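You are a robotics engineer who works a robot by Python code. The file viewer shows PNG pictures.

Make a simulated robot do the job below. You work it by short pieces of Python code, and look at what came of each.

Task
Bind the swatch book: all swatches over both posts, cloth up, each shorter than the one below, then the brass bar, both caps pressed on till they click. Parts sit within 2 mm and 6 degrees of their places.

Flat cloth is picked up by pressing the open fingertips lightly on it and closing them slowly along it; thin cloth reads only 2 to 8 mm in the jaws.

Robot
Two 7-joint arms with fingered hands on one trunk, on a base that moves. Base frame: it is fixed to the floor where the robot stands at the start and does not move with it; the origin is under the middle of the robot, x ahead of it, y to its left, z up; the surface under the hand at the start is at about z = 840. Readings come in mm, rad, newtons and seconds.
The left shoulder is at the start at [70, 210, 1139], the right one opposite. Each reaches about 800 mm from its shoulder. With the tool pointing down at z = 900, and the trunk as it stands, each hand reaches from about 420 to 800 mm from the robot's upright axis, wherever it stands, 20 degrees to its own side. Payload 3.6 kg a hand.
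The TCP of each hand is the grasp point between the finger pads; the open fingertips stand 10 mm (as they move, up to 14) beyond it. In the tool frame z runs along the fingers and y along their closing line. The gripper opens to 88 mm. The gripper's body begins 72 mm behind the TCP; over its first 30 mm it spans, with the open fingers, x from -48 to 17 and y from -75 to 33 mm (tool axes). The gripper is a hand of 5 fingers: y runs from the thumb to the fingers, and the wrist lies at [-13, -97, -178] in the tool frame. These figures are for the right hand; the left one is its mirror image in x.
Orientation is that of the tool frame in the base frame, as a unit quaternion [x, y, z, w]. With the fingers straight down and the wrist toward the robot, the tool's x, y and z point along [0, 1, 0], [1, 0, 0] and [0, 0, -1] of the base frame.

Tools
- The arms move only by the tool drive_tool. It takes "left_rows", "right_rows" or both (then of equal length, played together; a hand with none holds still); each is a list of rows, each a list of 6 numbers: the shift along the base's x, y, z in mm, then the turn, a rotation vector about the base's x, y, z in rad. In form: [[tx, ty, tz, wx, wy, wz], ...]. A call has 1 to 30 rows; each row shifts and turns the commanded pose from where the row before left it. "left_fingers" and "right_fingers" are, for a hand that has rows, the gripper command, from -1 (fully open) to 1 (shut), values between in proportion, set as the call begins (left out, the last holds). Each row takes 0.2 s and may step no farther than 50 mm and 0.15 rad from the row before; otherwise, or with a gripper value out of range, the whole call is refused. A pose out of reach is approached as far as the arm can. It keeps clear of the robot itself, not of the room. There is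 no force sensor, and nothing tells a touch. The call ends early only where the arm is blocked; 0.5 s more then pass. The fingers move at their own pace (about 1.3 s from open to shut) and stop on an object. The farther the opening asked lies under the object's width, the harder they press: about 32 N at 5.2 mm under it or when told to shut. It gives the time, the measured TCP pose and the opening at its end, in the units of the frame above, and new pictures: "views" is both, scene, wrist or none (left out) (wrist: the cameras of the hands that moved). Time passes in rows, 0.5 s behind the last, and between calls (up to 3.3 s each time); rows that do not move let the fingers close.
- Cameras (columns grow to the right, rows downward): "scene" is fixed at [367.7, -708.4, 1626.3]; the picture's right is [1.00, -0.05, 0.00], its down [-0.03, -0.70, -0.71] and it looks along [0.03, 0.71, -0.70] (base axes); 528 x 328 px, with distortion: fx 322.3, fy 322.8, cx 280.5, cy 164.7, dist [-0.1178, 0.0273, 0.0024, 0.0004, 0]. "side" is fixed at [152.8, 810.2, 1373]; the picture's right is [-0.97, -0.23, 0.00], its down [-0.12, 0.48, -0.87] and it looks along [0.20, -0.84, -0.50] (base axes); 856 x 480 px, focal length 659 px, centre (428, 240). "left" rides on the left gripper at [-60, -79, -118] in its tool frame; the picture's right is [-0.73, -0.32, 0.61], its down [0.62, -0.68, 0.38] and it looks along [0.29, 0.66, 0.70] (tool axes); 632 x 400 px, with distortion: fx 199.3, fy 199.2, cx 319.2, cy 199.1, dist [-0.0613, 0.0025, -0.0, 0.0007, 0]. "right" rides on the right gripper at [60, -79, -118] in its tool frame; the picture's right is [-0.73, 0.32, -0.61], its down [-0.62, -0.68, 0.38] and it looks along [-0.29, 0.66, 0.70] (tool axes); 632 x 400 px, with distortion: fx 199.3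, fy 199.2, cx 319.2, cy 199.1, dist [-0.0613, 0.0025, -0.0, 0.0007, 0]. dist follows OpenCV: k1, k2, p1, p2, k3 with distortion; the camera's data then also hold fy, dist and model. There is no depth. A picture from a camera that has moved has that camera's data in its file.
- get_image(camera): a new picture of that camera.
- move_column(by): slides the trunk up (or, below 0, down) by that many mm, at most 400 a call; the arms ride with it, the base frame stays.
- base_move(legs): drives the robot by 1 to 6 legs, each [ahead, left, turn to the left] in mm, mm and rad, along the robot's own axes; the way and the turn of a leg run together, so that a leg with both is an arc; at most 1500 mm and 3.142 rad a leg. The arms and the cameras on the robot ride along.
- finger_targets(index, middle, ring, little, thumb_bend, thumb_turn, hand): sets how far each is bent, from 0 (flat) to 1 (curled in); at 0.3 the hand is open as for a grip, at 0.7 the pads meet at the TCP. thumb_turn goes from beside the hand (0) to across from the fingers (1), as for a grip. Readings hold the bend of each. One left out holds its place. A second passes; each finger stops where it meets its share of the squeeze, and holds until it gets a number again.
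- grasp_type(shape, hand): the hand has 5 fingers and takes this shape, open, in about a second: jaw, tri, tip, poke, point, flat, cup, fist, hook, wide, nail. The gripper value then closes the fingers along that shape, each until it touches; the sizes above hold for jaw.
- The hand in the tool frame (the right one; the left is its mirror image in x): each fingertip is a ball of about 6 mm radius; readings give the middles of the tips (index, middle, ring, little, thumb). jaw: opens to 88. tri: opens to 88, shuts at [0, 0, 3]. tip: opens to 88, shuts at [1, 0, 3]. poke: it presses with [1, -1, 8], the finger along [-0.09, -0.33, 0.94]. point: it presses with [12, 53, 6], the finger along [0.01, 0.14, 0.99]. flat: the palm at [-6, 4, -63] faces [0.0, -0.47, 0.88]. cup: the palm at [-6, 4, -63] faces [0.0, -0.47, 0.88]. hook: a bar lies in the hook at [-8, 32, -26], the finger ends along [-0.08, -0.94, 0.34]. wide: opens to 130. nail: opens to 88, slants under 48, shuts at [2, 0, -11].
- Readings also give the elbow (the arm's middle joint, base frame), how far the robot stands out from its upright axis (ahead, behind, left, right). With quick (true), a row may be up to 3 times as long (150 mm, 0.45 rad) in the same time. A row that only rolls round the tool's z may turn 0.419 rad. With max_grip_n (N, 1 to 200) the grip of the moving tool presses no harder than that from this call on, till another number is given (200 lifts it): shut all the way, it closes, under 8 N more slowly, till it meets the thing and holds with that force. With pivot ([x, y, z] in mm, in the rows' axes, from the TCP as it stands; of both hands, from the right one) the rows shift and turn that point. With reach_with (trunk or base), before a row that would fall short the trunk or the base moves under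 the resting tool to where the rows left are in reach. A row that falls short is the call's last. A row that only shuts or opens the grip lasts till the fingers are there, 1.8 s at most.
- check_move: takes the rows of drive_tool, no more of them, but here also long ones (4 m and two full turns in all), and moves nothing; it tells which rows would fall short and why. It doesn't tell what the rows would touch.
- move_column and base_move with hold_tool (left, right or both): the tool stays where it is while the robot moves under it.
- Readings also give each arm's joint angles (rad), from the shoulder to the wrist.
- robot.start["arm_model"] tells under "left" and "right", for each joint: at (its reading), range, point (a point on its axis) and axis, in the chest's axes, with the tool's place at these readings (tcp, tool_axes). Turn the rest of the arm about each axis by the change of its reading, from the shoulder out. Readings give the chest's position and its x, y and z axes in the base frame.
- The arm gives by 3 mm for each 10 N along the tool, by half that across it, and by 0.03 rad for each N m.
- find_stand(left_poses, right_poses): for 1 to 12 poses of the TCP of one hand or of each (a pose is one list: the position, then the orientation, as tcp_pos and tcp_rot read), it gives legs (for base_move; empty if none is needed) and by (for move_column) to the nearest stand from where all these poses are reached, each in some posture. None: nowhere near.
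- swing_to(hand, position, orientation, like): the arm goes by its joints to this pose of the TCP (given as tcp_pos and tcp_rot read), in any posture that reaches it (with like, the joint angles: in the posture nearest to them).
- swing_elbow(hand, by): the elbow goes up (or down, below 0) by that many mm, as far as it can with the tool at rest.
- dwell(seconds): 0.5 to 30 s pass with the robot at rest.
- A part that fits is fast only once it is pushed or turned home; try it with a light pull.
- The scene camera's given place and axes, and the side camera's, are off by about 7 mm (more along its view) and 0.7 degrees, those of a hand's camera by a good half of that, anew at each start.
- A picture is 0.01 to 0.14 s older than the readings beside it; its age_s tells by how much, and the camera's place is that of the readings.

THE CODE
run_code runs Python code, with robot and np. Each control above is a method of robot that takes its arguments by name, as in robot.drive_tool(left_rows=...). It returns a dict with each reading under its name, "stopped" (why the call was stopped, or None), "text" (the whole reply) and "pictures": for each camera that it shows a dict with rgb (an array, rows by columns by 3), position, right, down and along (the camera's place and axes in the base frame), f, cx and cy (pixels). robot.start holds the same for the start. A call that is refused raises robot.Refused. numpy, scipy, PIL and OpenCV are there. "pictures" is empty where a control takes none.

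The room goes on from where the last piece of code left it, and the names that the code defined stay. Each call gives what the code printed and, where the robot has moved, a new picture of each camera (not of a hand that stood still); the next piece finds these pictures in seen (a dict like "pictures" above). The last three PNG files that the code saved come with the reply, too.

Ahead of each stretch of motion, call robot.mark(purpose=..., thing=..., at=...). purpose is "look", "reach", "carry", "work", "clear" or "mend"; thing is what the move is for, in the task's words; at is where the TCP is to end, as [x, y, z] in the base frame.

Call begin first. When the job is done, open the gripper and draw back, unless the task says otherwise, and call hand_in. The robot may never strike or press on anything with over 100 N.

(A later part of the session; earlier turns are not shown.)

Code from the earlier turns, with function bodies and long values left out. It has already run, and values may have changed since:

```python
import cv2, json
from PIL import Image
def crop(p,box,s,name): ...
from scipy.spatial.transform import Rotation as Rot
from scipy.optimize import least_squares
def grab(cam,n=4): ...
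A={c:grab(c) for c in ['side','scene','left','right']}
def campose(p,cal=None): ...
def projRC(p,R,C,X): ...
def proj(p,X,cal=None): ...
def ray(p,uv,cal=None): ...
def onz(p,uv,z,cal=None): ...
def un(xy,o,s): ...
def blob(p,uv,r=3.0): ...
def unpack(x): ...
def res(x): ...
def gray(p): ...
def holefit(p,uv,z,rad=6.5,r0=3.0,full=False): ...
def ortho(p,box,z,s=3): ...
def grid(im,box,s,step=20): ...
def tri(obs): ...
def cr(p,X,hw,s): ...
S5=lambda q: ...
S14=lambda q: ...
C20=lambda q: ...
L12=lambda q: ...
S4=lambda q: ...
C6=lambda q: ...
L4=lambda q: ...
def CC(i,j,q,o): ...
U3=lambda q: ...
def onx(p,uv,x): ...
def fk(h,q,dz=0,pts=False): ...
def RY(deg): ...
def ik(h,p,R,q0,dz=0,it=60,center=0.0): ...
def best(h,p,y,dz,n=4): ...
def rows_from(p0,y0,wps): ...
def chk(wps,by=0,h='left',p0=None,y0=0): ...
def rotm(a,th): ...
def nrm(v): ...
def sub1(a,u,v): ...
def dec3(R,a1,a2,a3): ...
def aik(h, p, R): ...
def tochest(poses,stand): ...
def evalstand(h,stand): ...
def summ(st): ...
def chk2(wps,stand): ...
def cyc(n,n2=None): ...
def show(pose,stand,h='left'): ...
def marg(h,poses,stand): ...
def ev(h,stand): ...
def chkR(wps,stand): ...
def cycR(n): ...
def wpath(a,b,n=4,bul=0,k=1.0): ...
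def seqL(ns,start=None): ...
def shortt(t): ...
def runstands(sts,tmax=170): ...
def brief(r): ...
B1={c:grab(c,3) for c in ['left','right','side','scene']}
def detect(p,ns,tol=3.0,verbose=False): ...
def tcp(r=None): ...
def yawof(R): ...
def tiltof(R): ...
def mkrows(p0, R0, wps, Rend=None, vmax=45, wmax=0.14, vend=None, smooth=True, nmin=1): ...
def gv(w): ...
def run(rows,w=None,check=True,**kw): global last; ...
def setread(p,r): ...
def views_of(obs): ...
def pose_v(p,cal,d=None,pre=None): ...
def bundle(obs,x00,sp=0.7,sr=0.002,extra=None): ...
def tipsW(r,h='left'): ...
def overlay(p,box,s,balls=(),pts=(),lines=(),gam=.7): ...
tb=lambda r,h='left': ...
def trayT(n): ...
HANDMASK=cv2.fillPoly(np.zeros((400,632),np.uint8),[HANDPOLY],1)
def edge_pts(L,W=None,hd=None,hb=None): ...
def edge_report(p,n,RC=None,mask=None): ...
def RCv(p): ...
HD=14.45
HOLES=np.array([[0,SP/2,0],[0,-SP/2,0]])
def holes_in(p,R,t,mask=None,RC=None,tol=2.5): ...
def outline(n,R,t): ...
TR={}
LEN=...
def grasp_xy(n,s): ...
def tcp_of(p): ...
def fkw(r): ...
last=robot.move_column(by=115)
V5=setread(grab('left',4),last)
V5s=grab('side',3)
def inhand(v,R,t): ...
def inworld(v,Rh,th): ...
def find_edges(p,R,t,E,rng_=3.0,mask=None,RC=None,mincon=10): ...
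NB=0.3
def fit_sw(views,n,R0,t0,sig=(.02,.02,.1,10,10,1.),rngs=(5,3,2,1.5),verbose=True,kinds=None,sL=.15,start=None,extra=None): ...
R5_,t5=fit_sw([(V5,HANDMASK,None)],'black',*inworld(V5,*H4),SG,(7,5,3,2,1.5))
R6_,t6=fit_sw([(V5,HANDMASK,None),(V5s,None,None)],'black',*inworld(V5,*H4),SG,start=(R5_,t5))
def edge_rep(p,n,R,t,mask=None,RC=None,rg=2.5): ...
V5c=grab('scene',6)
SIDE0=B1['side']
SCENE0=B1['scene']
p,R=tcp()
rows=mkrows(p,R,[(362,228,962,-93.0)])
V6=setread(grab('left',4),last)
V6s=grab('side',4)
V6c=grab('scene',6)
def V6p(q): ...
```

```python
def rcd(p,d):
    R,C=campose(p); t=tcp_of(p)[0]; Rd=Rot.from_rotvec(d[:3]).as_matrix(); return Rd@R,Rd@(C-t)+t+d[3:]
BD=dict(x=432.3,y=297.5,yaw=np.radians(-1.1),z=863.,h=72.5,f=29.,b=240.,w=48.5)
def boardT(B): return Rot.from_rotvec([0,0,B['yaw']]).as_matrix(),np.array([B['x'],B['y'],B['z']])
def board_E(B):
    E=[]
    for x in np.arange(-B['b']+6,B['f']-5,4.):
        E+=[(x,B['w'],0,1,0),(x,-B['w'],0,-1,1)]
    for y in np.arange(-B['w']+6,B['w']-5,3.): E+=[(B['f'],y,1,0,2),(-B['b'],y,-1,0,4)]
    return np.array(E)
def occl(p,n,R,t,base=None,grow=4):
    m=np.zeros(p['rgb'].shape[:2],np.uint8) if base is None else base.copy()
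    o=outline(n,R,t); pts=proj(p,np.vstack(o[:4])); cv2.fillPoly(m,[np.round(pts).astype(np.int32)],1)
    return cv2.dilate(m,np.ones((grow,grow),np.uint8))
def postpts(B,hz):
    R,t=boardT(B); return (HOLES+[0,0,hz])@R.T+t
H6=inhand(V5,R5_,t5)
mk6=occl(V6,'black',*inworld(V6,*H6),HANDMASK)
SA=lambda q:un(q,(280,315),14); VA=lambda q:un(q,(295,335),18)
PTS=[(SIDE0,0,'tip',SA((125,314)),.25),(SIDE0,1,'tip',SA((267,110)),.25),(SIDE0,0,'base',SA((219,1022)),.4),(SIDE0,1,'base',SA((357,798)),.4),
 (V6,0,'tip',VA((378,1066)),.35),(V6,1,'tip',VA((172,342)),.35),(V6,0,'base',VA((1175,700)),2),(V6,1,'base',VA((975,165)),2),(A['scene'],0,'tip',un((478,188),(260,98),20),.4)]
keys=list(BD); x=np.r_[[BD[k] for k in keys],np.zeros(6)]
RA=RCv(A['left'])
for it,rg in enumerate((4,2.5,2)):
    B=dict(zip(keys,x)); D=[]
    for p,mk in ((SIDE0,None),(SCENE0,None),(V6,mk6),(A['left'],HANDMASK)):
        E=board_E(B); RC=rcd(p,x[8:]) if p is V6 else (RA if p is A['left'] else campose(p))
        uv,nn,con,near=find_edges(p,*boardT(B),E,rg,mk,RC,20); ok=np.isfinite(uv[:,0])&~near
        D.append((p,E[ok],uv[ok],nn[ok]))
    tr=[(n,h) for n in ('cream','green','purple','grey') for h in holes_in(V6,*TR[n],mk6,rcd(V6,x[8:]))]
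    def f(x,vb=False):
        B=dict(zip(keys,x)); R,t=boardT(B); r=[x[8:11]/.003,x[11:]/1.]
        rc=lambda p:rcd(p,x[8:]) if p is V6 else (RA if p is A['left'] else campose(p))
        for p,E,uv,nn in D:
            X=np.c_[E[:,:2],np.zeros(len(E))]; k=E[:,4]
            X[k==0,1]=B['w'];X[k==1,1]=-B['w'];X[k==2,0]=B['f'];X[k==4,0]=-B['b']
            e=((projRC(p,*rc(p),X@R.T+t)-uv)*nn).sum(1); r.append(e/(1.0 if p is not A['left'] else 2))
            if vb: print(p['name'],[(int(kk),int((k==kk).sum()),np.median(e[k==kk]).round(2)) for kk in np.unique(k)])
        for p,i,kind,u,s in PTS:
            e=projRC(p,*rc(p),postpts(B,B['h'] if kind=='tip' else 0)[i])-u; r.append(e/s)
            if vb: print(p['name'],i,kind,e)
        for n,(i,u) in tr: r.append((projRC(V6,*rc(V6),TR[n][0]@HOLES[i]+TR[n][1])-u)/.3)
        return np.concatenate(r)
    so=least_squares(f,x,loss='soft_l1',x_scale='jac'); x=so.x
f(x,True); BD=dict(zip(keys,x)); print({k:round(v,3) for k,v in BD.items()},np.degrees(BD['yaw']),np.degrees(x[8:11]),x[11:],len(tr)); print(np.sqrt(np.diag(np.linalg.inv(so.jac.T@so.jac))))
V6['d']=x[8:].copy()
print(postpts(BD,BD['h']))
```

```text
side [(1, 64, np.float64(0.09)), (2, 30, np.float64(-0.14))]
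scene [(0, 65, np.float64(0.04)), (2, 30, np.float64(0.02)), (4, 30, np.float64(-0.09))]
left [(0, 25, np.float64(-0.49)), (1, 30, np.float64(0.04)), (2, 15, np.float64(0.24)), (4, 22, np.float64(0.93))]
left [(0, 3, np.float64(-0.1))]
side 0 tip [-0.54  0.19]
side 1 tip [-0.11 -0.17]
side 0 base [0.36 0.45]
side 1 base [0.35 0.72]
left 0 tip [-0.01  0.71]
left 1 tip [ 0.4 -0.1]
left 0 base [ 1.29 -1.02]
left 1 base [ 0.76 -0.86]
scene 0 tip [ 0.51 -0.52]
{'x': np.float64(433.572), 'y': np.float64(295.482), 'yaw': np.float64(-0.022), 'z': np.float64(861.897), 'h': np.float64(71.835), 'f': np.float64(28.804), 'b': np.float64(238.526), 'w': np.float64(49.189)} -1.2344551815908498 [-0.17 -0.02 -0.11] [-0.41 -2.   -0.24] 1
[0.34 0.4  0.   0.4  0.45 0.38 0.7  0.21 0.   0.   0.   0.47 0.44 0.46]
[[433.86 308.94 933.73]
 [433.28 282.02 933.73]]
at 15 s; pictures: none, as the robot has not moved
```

```python
def handmask_for(p,r,grow=0):
    # rough silhouette of the left hand in a fixed camera
    m=np.zeros(p['rgb'].shape[:2],np.uint8); t,R=tcp(r); tips=np.array(r['left_fingertips']); C=campose(p)[1]
    segs=[(tips[4],tips[4]+[0,-4,-20],8.5),(tips[4]+[0,-4,-20],np.array([3,-25,-85.]),12),(np.array([15,-5,-75.]),np.array([13,-97,-178.]),42)]
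    for k in range(4): segs+=[(tips[k],tips[k]+[0,11,-12],6.5),(tips[k]+[0,11,-12],np.array([tips[k][0],40,-40]),8),(np.array([tips[k][0],40,-40]),np.array([tips[k][0],20,-70]),9)]
    for a,b,rad in segs:
        A_,B_=R@a+t,R@b+t; ua,ub=proj(p,A_),proj(p,B_); rp=(rad+grow)*p['f']/np.linalg.norm(A_-C)
        cv2.line(m,tuple(int(round(v)) for v in ua),tuple(int(round(v)) for v in ub),1,max(1,int(round(2*rp))))
    return m
def fit_held(n,vl,fixed,R0,t0,sig=(.05,.05,.05,4,4,4),rngs=(5,3,2,1.5),d0=None,sd=(.003,1.0),verbose=True,board=False):
    # joint fit: swatch pose in the room and error of the hand camera's pose
    x=np.zeros(12); L=LEN[n]; d0=np.zeros(6) if d0 is None else d0; x[6:]=d0; sig=np.array(sig,float)
    pose=lambda x:(Rot.from_rotvec(x[:3]).as_matrix()@R0,t0+x[3:6])
    tl=tcp_of(vl)[0]; Rl,Cl=campose(vl); RCf={id(p):campose(p) for p in fixed}
    def rc(p,x):
        if p is not vl: return RCf[id(p)]
        Rd=Rot.from_rotvec(x[6:9]).as_matrix(); return Rd@Rl,Rd@(Cl-tl)+tl+x[9:]
    mks={id(p):handmask_for(p,vl['r']) for p in fixed}; mks[id(vl)]=HANDMASK
    for rg0 in rngs:
        R,t=pose(x); D=[]
        for p in [vl]+fixed:
            rg=rg0*(1 if p['name']!='scene' else .55); RC=rc(p,x); mk=mks[id(p)]; E=edge_pts(L)
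            uv,nn,con,near=find_edges(p,R,t,E,rg,mk,RC); ok=np.isfinite(uv[:,0])
            if n=='white': ok&=E[:,4]!=3
            cl=np.isin(E[:,4],(0,1,4)); nr=near&(E[:,4]!=3)
            if p['name']=='scene': ok&=~nr
            s=np.where(near&cl,1.0,np.where(nr,1.5,.45))*np.clip(20/np.maximum(con,1),1,3)*{'left':1,'side':1.6,'scene':1.6}[p['name']]
            E=E.copy(); E[:,:2]+=E[:,2:4]*np.where(nr,NB,0)[:,None]
            D.append((p,E[ok],uv[ok],nn[ok],s[ok],holes_in(p,R,t,mk,RC,rg)))
        BE=None
        if board:
            E=board_E(BD); uv,nn,con,near=find_edges(vl,*boardT(BD),E,min(rg0,3.5),occl(vl,n,R,t,HANDMASK,7),rc(vl,x),20); ok=np.isfinite(uv[:,0])
            Rb,tb0=boardT(BD); BE=(np.c_[E[ok,:2],np.zeros(ok.sum())]@Rb.T+tb0,uv[ok],nn[ok],np.where(near[ok],3,1.2))
        def fd(x):
            R,t=pose(x); r=[]
            for p,E,uv,nn,s,hs in D:
                RC=rc(p,x); X=np.c_[E[:,:2],np.zeros(len(E))]@R.T+t
                r.append(((projRC(p,*RC,X)-uv)*nn).sum(1)/s)
                for i,u in hs: r.append((projRC(p,*RC,R@HOLES[i]+t)-u)/{'left':.35,'side':.25,'scene':.2}[p['name']])
            if BE is not None: r.append(((projRC(vl,*rc(vl,x),BE[0])-BE[1])*BE[2]).sum(1)/BE[3])
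            return np.concatenate(r)
        c=max(1,rg0/1.5)
        def f(x):
            r=fd(x); r=np.sign(r)*c*np.sqrt(np.log1p((r/c)**2))
            return np.r_[x[:6]/sig,(x[6:9]-d0[:3])/sd[0],(x[9:]-d0[3:])/sd[1],r]
        so=least_squares(f,x,x_scale=[.01]*3+[1]*3+[.01]*3+[1]*3); x=so.x
    R,t=pose(x); sd_=np.sqrt(np.diag(np.linalg.inv(so.jac.T@so.jac)))
    if verbose: print(n,'t',t,'yaw %.2f'%np.degrees(np.arctan2(R[1,0],R[0,0])),'head up %.2f roll %.2f'%(np.degrees(np.arcsin(R[2,0])),np.degrees(np.arcsin(R[2,1]))),'sd',np.r_[np.degrees(sd_[:3]),sd_[3:6]],'n',[(len(d[1]),len(d[5])) for d in D],'d',np.degrees(x[6:9]),x[9:])
    vl['d']=x[6:].copy()
    return R,t
def true_tcp(v):
    t,R=tcp_of(v); d=v.get('d',np.zeros(6)); return t+d[3:],Rot.from_rotvec(d[:3]).as_matrix()@R
d6=V6['d'].copy()
R7,t7=inworld(V6,*H6); t7=t7+d6[3:]
Ra,ta=fit_held('black',V6,[],R7,t7,d0=d6,sd=(1e-4,.01))
Ra,ta=fit_held('black',V6,[V6s,V6c],Ra,ta,d0=d6)
for v,mk,RC in ((V6,HANDMASK,rcd(V6,V6['d'])),(V6s,handmask_for(V6s,last),None),(V6c,handmask_for(V6c,last),None)): edge_rep(v,'black',Ra,ta,mk,RC)
Image.fromarray(overlay(V6s,(280,245,510,335),6,lines=outline('black',Ra,ta))).save('a.png')
Image.fromarray(overlay(V6c,(215,95,305,140),15,lines=outline('black',Ra,ta))).save('b.png')
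```

```text
black t [433.12 230.37 963.79] yaw -0.55 head up 2.67 roll 1.89 sd [0.25 0.23 0.15 0.36 0.31 0.33] n [(133, 1)] d [-0.17 -0.02 -0.11] [-0.41 -2.   -0.24]
black t [433.75 230.28 963.51] yaw -0.40 head up 2.45 roll 1.59 sd [0.21 0.11 0.15 0.17 0.34 0.23] n [(134, 1), (183, 2), (113, 2)] d [-0.31  0.14  0.05] [ 0.13 -2.32 -0.21]
left +yn [ 0.3  0.  -0. ] -yf [ 0.  -0.1 -0.3] endf [-0.] tailf [0.] h+yn [1.9] [(0, array([-0.8 ,  0.64]))]
side +yn [0.6 0.8 1.1] -yf [ 0.3  0.2 -0.2] endf [-0.1] bndn [-0.] tailn [0.5] h+yn [0.2] h-yf [0.1] [(0, array([-0.26, -0.04])), (1, array([-0.35, -0.12]))]
scene +yf [ 0.4 -0.8 -0.5] -yn [-4.3 -3.4 -3.6] endf [-1.2] tailf [-0.3] h+yf [-15.8] h-yn [6.3] [(0, array([0.04, 0.12])), (1, array([-0.16, -0.1 ]))]
at 15 s; pictures: a.png, b.png
```

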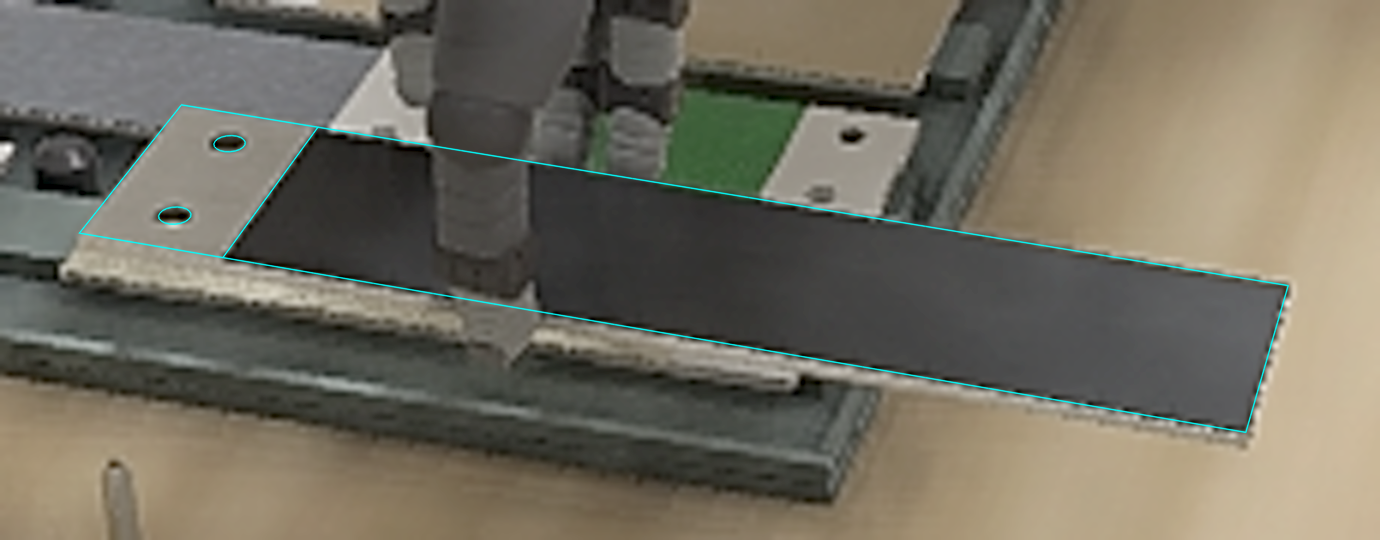

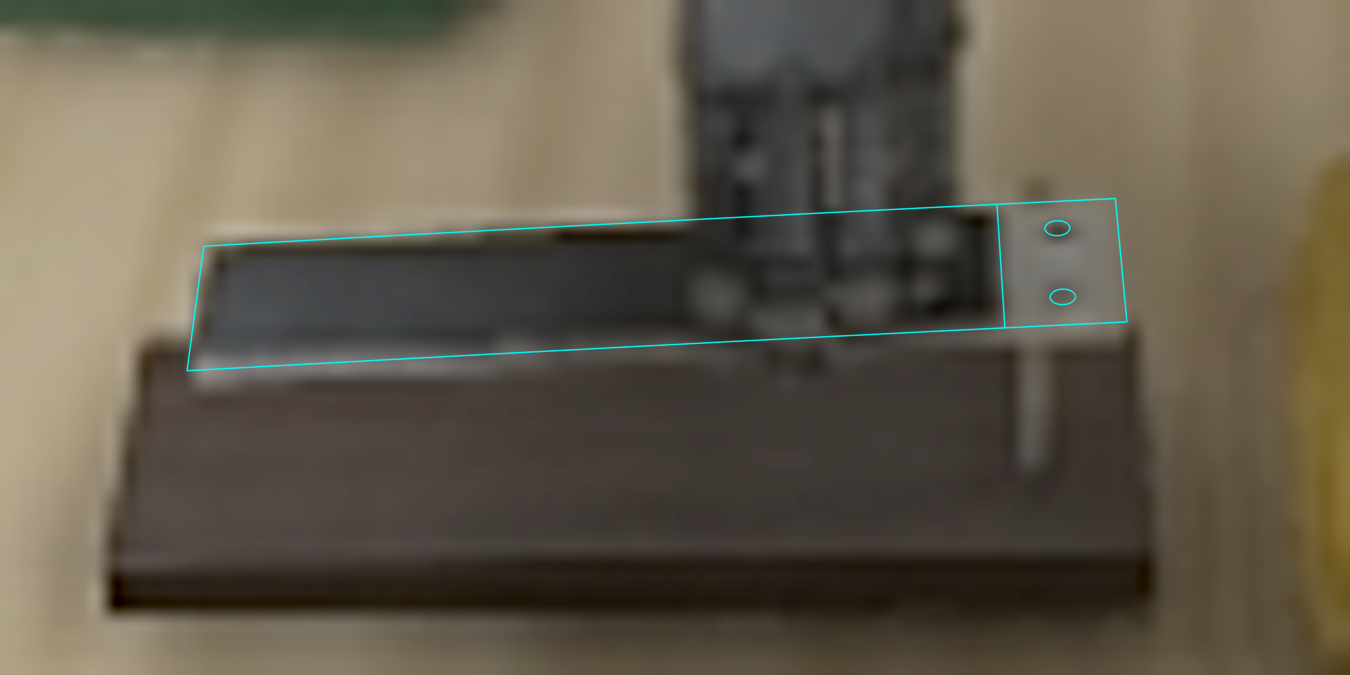

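```python
ZTIP=BD['z']+BD['h']+1.2
def goal_tcp(v,Rs,ts,z,dxy=(0,0),level=1.0):
    Rg,tg=boardT(BD); tg=np.array([tg[0]+dxy[0],tg[1]+dxy[1],z]); p,R=true_tcp(v)
    w=Rot.from_matrix(Rg@Rs.T).as_rotvec(); w[:2]*=level; dR=Rot.from_rotvec(w).as_matrix()
    return tg+dR@(p-ts),dR@R
def near_yaw(y,y0): return (y-y0+180)%360-180+y0
p,R=true_tcp(V6); pg,Rg=goal_tcp(V6,Ra,ta,ZTIP+2.5+4.5); print(p,pg,yawof(Rg),np.degrees(tiltof(Rg)))
rows=mkrows(p,R,[(*pg,yawof(Rg))],Rend=Rg,vmax=25); print(len(rows))
Hh_=(R.T@Ra,R.T@(ta-p))
run(rows)
def look(n,Hh_,board=True,show=True,rngs=(4,2.5,1.5)):
    v=setread(grab('left',3),last); vs=grab('side',3); vc=grab('scene',5)
    print('cam tcp',tcp_of(v)[0],'tips',last['left_fingertips'])
    Rs,ts=fit_held(n,v,[vs,vc],*inworld(v,*Hh_),rngs=rngs,board=board)
    v['sw']=(Rs,ts); v['vs']=vs; v['vc']=vc
    p,R=true_tcp(v); v['H']=(R.T@Rs,R.T@(ts-p))
    print('holes - posts',(HOLES@Rs.T+ts-postpts(BD,BD['h']+1.2)).round(2).tolist(),'in hand',v['H'][1])
    if show:
        ln=outline(n,Rs,ts); pl=[np.linspace(a,b,5) for a,b in zip(postpts(BD,BD['h']-3),postpts(BD,BD['h']+1.2))]
        Image.fromarray(np.hstack([overlay(vs,(262,295,352,400),8,lines=ln+pl),overlay(vs,(262,295,352,400),8)])).save('a.png')
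    return v
V7=look('black',Hh_)
```

```text
[363.08 228.33 963.8 ] [362.96 294.66 945.3 ] -93.40395531630053 [-1.95  2.78  0.  ]
5
t 16.0 None [361.9 297.5 944.4] yaw -93.44 tilt [-1.87  2.58] w 43.1 q [ 1.29  1.92 -1.89  1.41  2.43 -1.36 -2.15] el [ 155.  299. 1269.] chest 1253.7
cam tcp [361.19 295.87 942.72] tips [[-5.2, 27.0, 3.9], [8.6, 27.4, 4.4], [23.1, 26.0, 0.7], [36.0, 22.8, -10.1], [0.4, -31.2, 1.8]]
black t [433.48 295.04 942.23] yaw -1.33 head up 1.01 roll 0.39 sd [0.21 0.12 0.14 0.18 0.34 0.27] n [(133, 1), (173, 2), (110, 0)] d [-0.22  0.01  0.12] [ 1.51 -1.45  1.98]
holes - posts [[-0.07, -0.44, 7.39], [-0.11, -0.44, 7.2]] in hand [70.64 -5.07 -0.55]
at 16 s; pictures: scene, left, side, a.png
```

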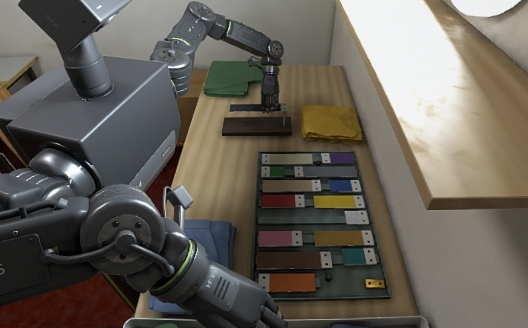

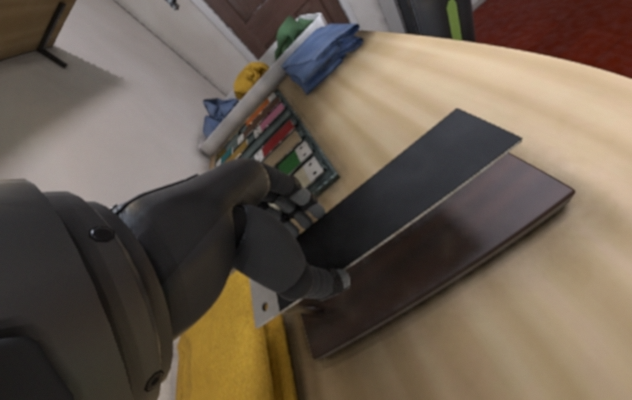

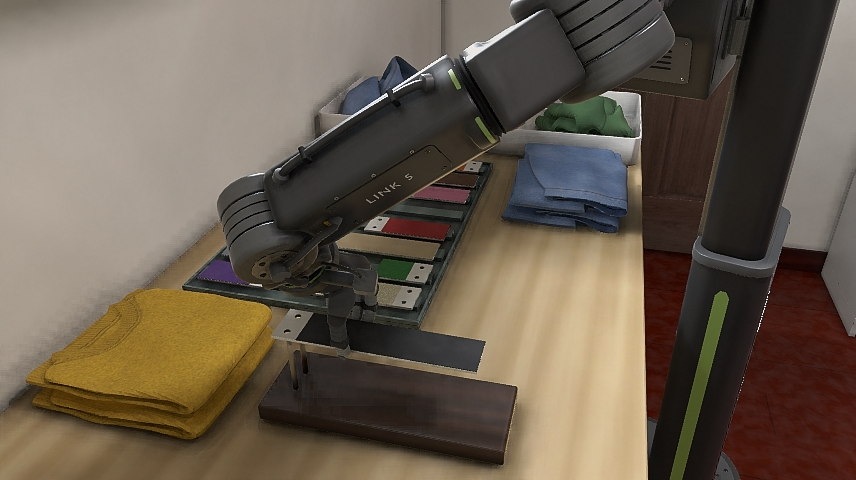

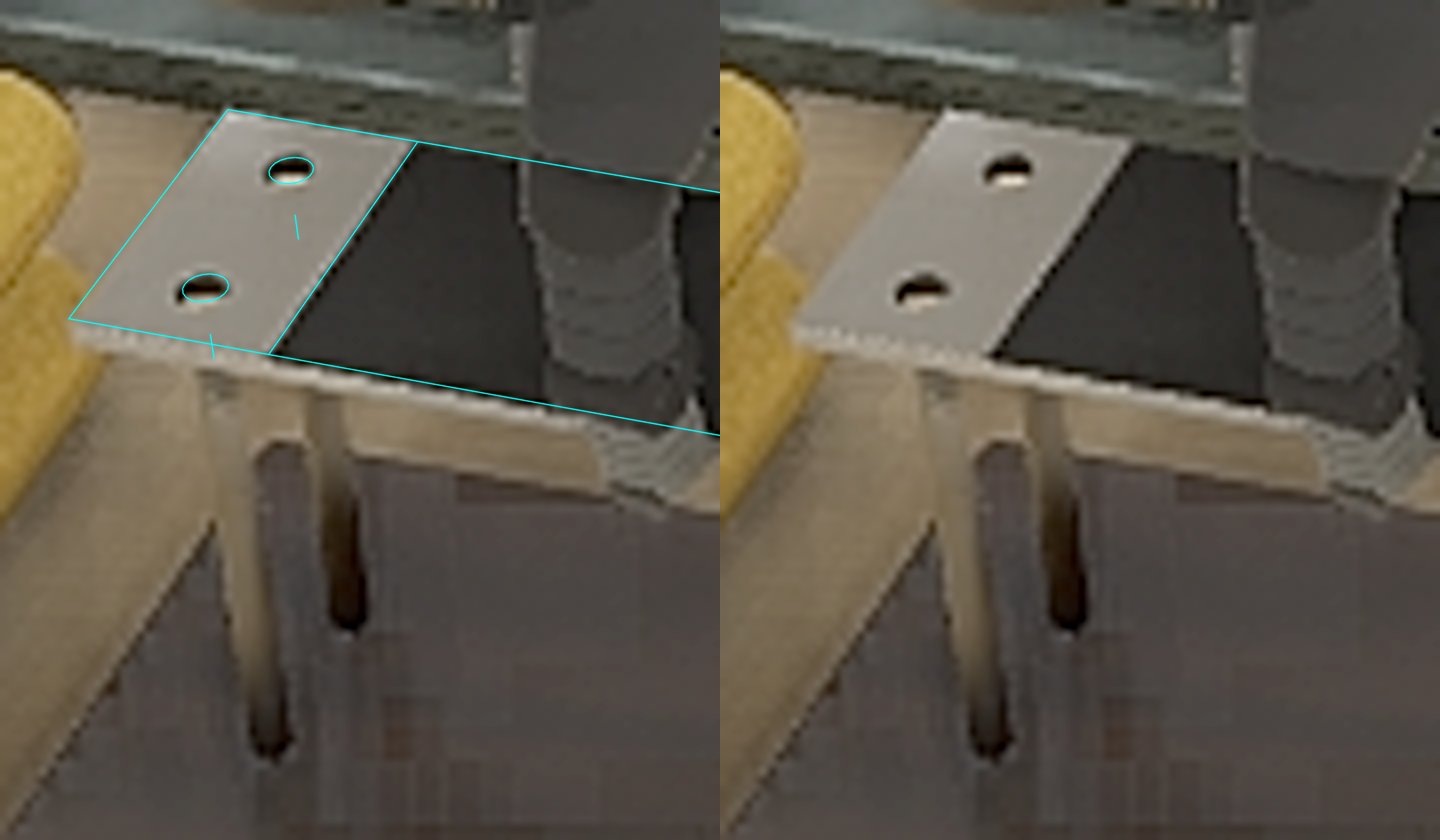

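```python
run([[-0.4,0.3,-2,0,0,0],[0,0,-3,0,0,0],[0,0,-3.5,0,0,0],[0,0,-3.5,0,0,0]])
V8=look('black',V7['H'])
```

```text
t 17.3 None [360. 296. 931.] yaw -93.33 tilt [-1.76  2.57] w 39.9 q [ 1.29  1.9  -1.94  1.39  2.44 -1.33 -2.17] el [ 157.  299. 1265.] chest 1253.7
cam tcp [361.58 296.02 929.74] tips [[-5.5, 25.4, 3.8], [9.0, 25.6, 3.1], [22.8, 25.3, 0.8], [36.0, 22.8, -10.1], [0.1, -27.2, 1.6]]
black t [432.03 295.59 928.26] yaw 1.40 head up 3.36 roll 7.38 sd [0.6  0.37 0.39 0.35 0.65 0.64] n [(39, 0), (88, 2), (45, 0)] d [-0.07 -0.01 -0.26] [-1.6  -1.67 -0.46]
holes - posts [[-2.25, -0.01, -4.95], [-0.82, 0.22, -8.4]] in hand [71.77 -6.16 -2.01]
at 17 s; pictures: scene, left, side, a.png
```

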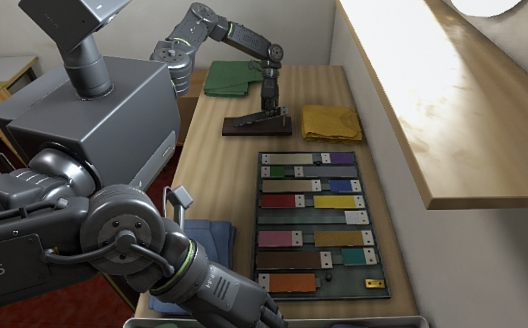

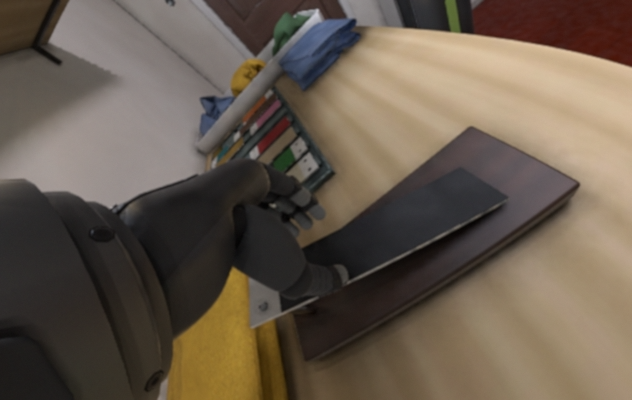

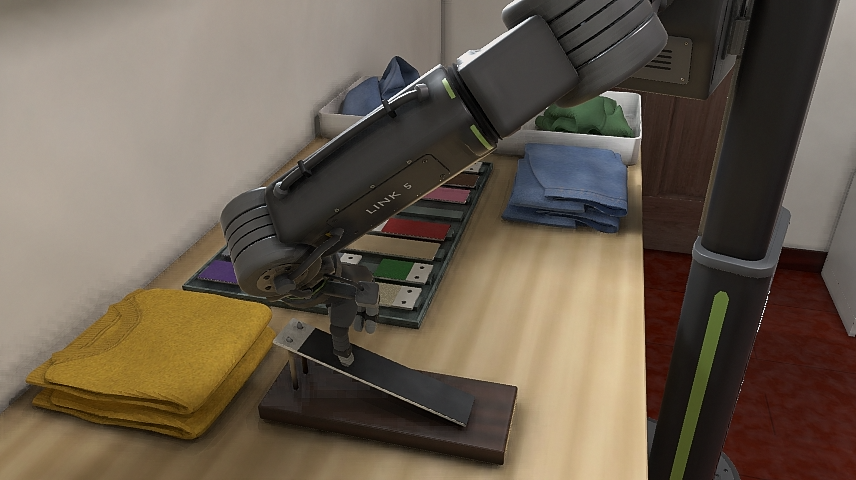

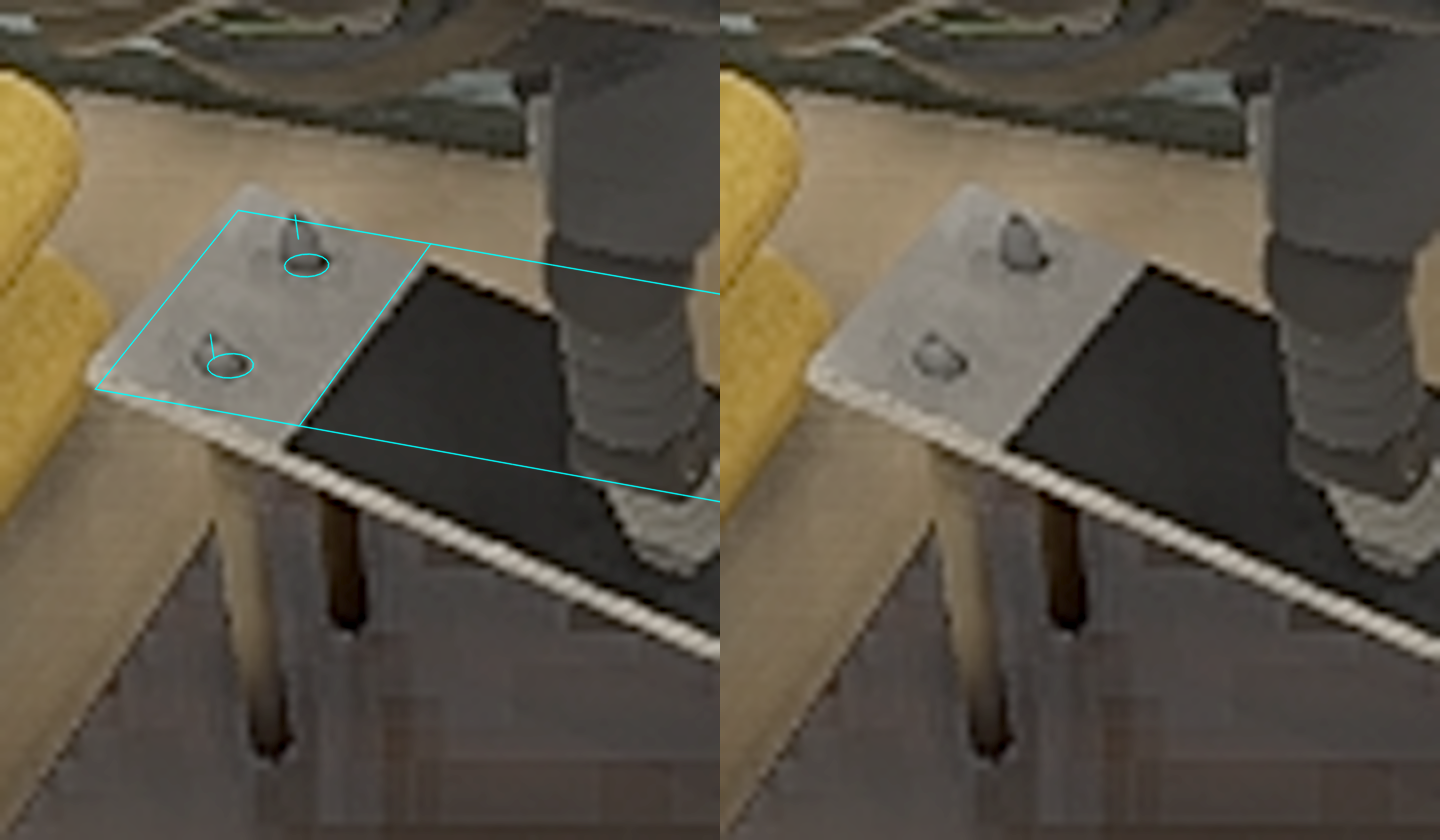

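```python
Rg,tg=boardT(BD)
R0s=Rg@Rot.from_euler('yx',[-18.5,5],degrees=True).as_matrix(); t0s=np.array([tg[0],tg[1],929.])
Rs,ts=fit_held('black',V8,[V8['vs'],V8['vc']],R0s,t0s,sig=(.1,.1,.1,2,2,4),rngs=(7,5,3,2,1.5),board=True)
print((HOLES@Rs.T+ts-postpts(BD,BD['h']+1.2)).round(2))
L=LEN['black']; print('tail corners',np.array([[HD-L,24.2,0],[HD-L,-24.2,0]])@Rs.T+ts)
p,R=true_tcp(V8); print(p,(np.array(last['left_fingertips'])@R.T+p-ts)@Rs)
Image.fromarray(overlay(V8['vs'],(260,300,500,450),6,lines=outline('black',Rs,ts))).save('a.png')
Image.fromarray(overlay(V8,(230,120,590,370),4,lines=outline('black',Rs,ts))).save('b.png')
Image.fromarray(overlay(V8,(240,280,310,340),18,gam=.6)).save('c.png')
```

```text
black t [432.43 295.46 928.64] yaw -2.67 head up 17.21 roll 6.79 sd [0.24 0.16 0.16 0.21 0.37 0.34] n [(123, 1), (194, 2), (77, 0)] d [-0.19 -0.08  0.05] [-0.11 -1.74  2.12]
[[-1.31 -0.12 -4.7 ]
 [-0.99  0.07 -7.89]]
tail corners [[236.91 328.6  870.79]
 [236.44 280.54 865.07]]
[361.47 294.28 931.87] [[-73.27 -26.78  26.8 ]
 [-59.36 -27.72  22.73]
 [-45.58 -27.89  20.31]
 [-29.5  -24.54  25.73]
 [-67.    25.12  18.48]]
at 17 s; pictures: a.png, b.png, c.png
```

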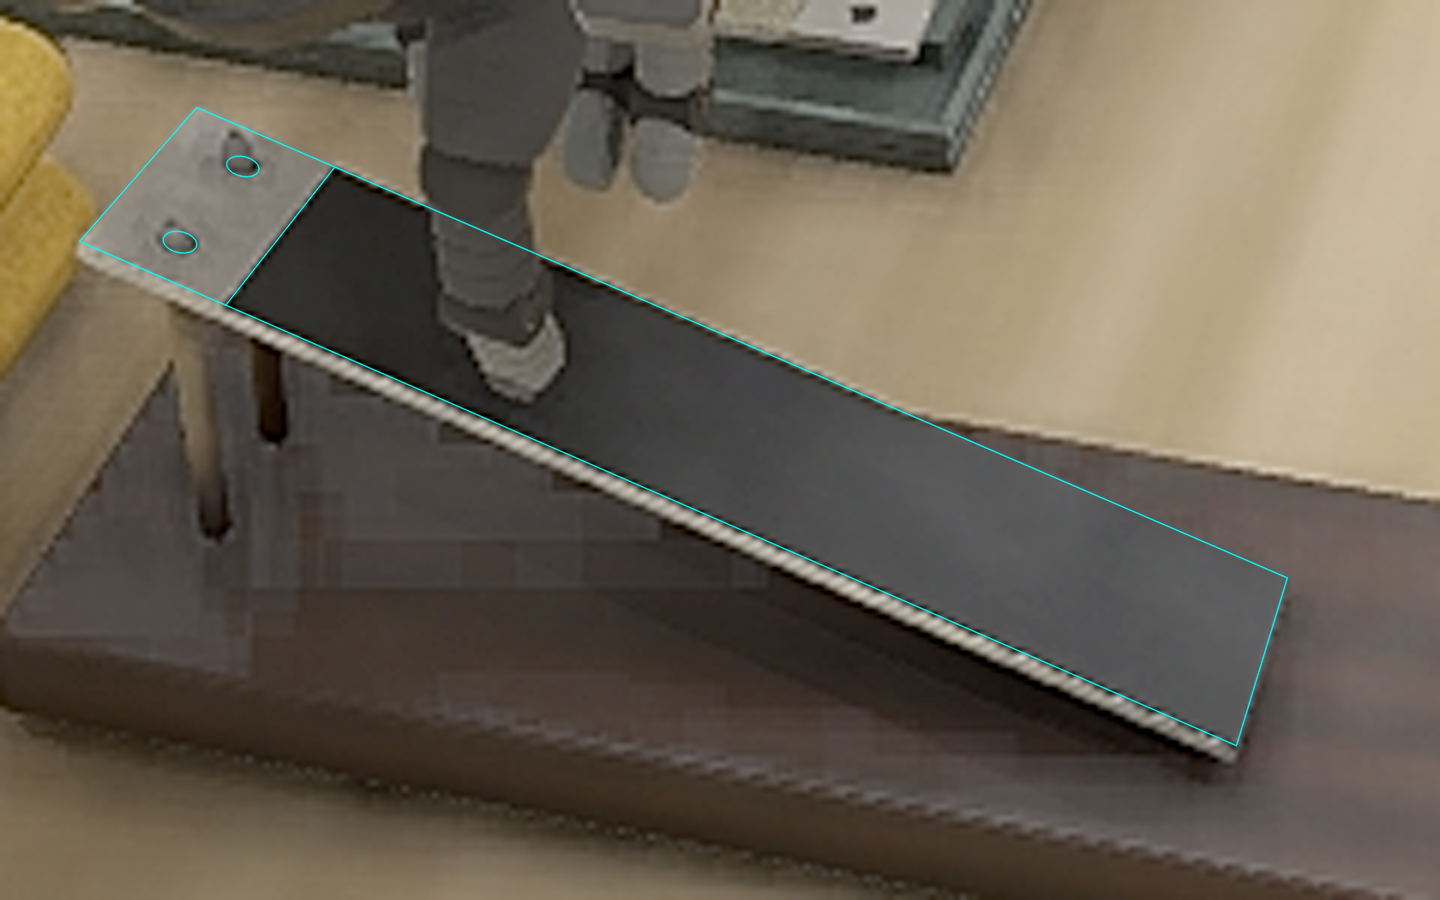

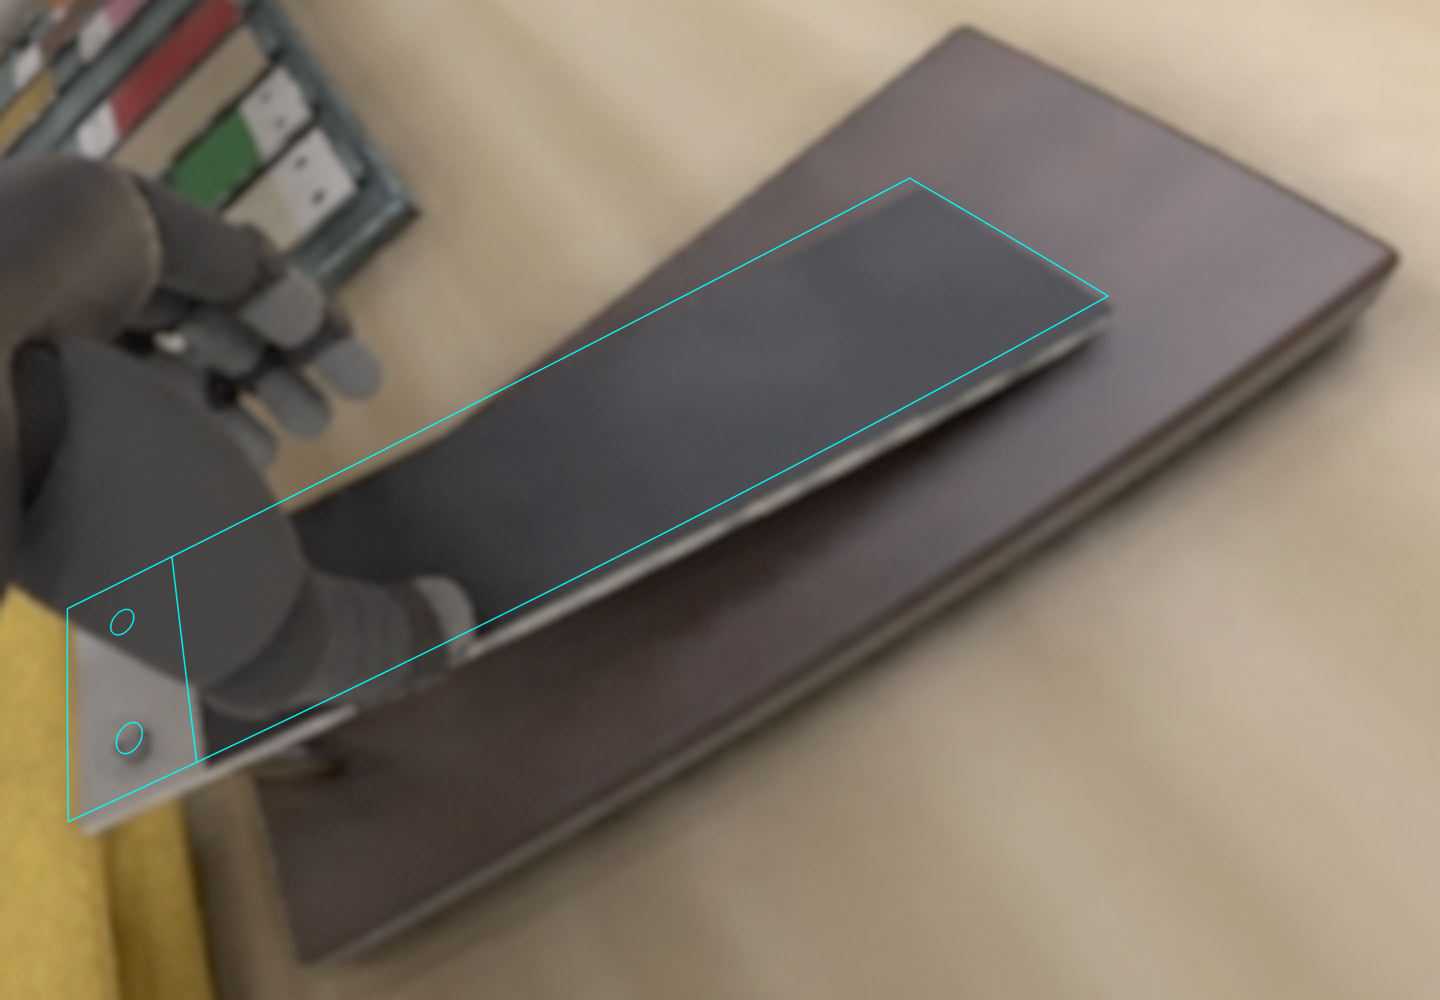

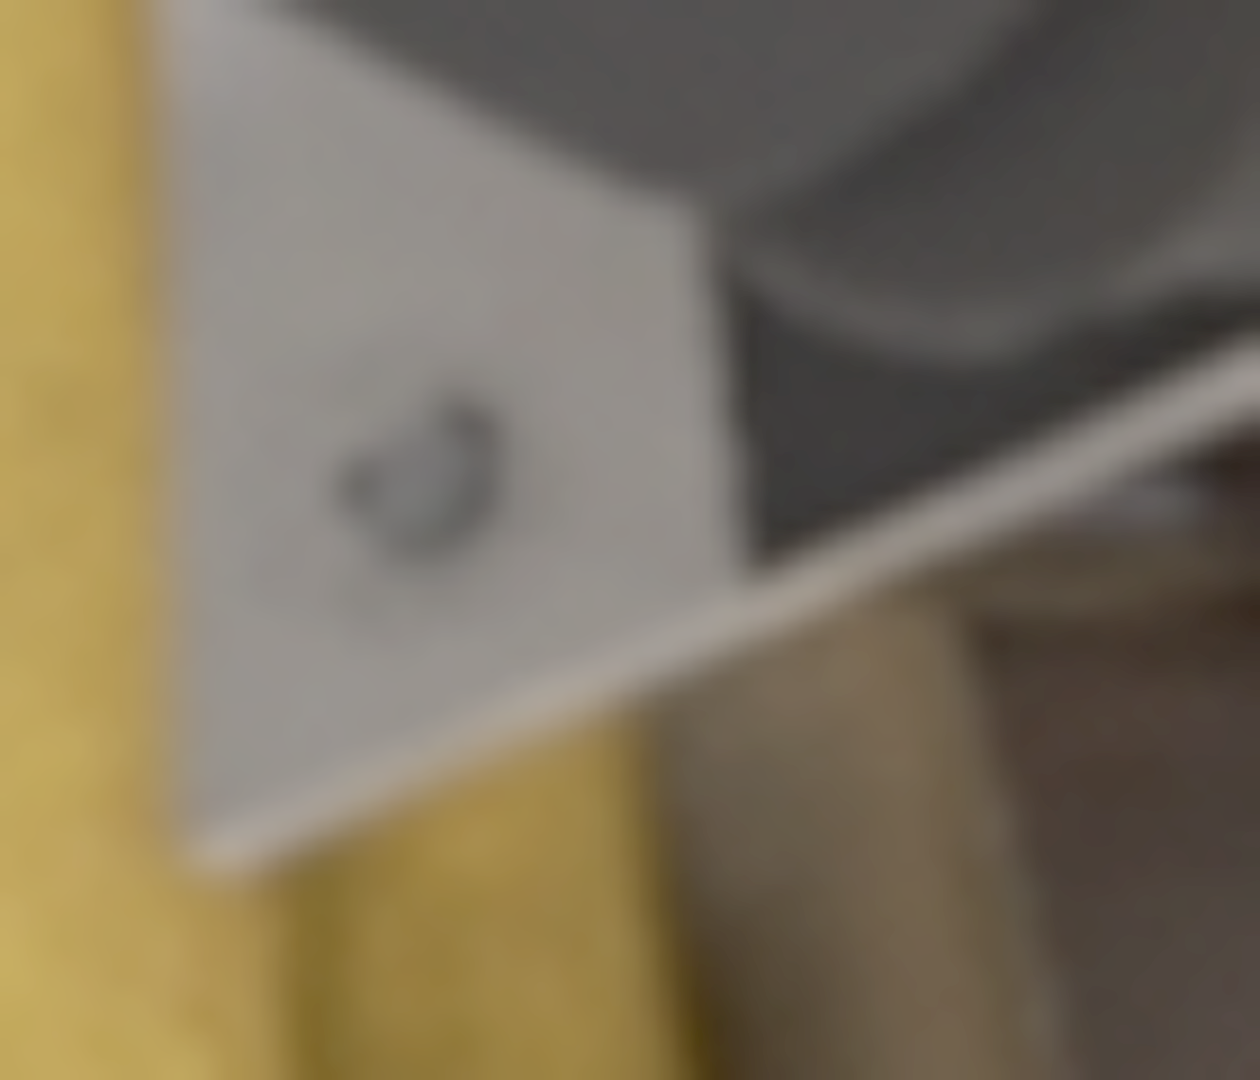

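```python
from scipy.spatial.transform import Slerp
def overlay(p,box,s,balls=(),pts=(),lines=(),gam=.7):
    x0,y0,x1,y1=box; im=cv2.resize(p['rgb'][y0:y1,x0:x1],None,fx=s,fy=s,interpolation=cv2.INTER_CUBIC); im=(255*(im/255.)**gam).astype(np.uint8)
    R,C=rcd(p,p['d']) if p['name']=='left' and 'd' in p else campose(p); T=lambda X:np.round(((projRC(p,R,C,X)-[x0,y0]+.5)*s-.5)*16).astype(np.int32)
    for X,rad in balls:
        v=nrm(X-C); e1=nrm(np.cross(v,R[:,1])); e2=np.cross(v,e1); a=np.linspace(0,2*np.pi,40)[:,None]
        cv2.polylines(im,[T(X+rad*(np.cos(a)*e1+np.sin(a)*e2))],True,(255,0,0),1,cv2.LINE_AA,4)
    for X in pts: cv2.circle(im,tuple(int(v) for v in T(np.array(X,float))),32,(0,255,0),-1,cv2.LINE_AA,4)
    for Ls in lines: cv2.polylines(im,[T(np.array(Ls,float))],False,(0,255,255),1,cv2.LINE_AA,4)
    return im
def tipsT(v): p,R=true_tcp(v); return np.array(v['r']['left_fingertips'])@R.T+p
def poses2rows(P): return [[float(x) for x in np.r_[b[0]-a[0],Rot.from_matrix(b[1]@a[1].T).as_rotvec()]] for a,b in zip(P[:-1],P[1:])]
def seg(a,b,n,piv=None):
    w=Rot.from_matrix(b[1]@a[1].T).as_rotvec(); piv=np.zeros(3) if piv is None else np.array(piv,float); out=[]
    for s in np.arange(1,n+1)/n:
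        R=Rot.from_rotvec(w*s).as_matrix()@a[1]; c=(1-s)*(a[0]+a[1]@piv)+s*(b[0]+b[1]@piv); out.append((c-R@piv,R))
    return out
TIS=np.diag([1.,-1,-1])
cur=true_tcp(V8); Rt=Rs@TIS
g=(ts+Rs@[-55,0,0.3],Rt); g1=(ts+Rs@[-56,0,15],Rt)
rows=poses2rows([cur]+seg(cur,g1,5)+seg(g1,g,3))
robot.mark(purpose='mend',thing='black swatch hanging tilted on the posts',at=[float(v) for v in g[0]])
run(rows,w=58)
V9=look('black',(Rt.T@Rs,Rt.T@(ts-g[0])),show=False)
print('tips in swatch frame',((tipsT(V9)-V9['sw'][1])@V9['sw'][0]).round(1).tolist())
Image.fromarray(overlay(V9,(230,150,430,340),6,[(X,5) for X in tipsT(V9)],lines=outline('black',*V9['sw']))).save('a.png')
Image.fromarray(overlay(V9['vs'],(265,300,385,400),11,[(X,5) for X in tipsT(V9)],lines=outline('black',*V9['sw']))).save('b.png')
```

```text
t 19.3 None [379.8 299.5 913.1] yaw -91.51 tilt [  6.45 -17.12] w 57.9 q [ 1.39  2.06 -2.02  1.6   2.38 -0.95 -2.32] el [ 108.  303. 1262.] chest 1253.7
cam tcp [379.16 299.94 913.7 ] tips [[-4.9, 35.1, 3.6], [9.0, 34.9, 2.3], [23.2, 34.6, 1.3], [36.0, 36.7, -11.9], [0.1, -36.1, 1.7]]
black t [432.36 295.28 928.68] yaw -2.78 head up 17.20 roll 6.67 sd [0.26 0.18 0.15 0.23 0.4  0.37] n [(98, 0), (178, 2), (55, 0)] d [-0.23 -0.08  0.08] [ 0.99 -1.81  0.07]
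holes - posts [[-1.34, -0.29, -4.69], [-1.09, -0.11, -7.81]] in hand [54.35  0.46  1.1 ]
tips in swatch frame [[-59.3, -34.6, -2.6], [-45.4, -34.4, -1.3], [-31.2, -34.1, -0.3], [-18.3, -36.3, 12.8], [-54.3, 36.6, -0.4]]
at 19 s; pictures: scene, left, side, a.png, b.png
```

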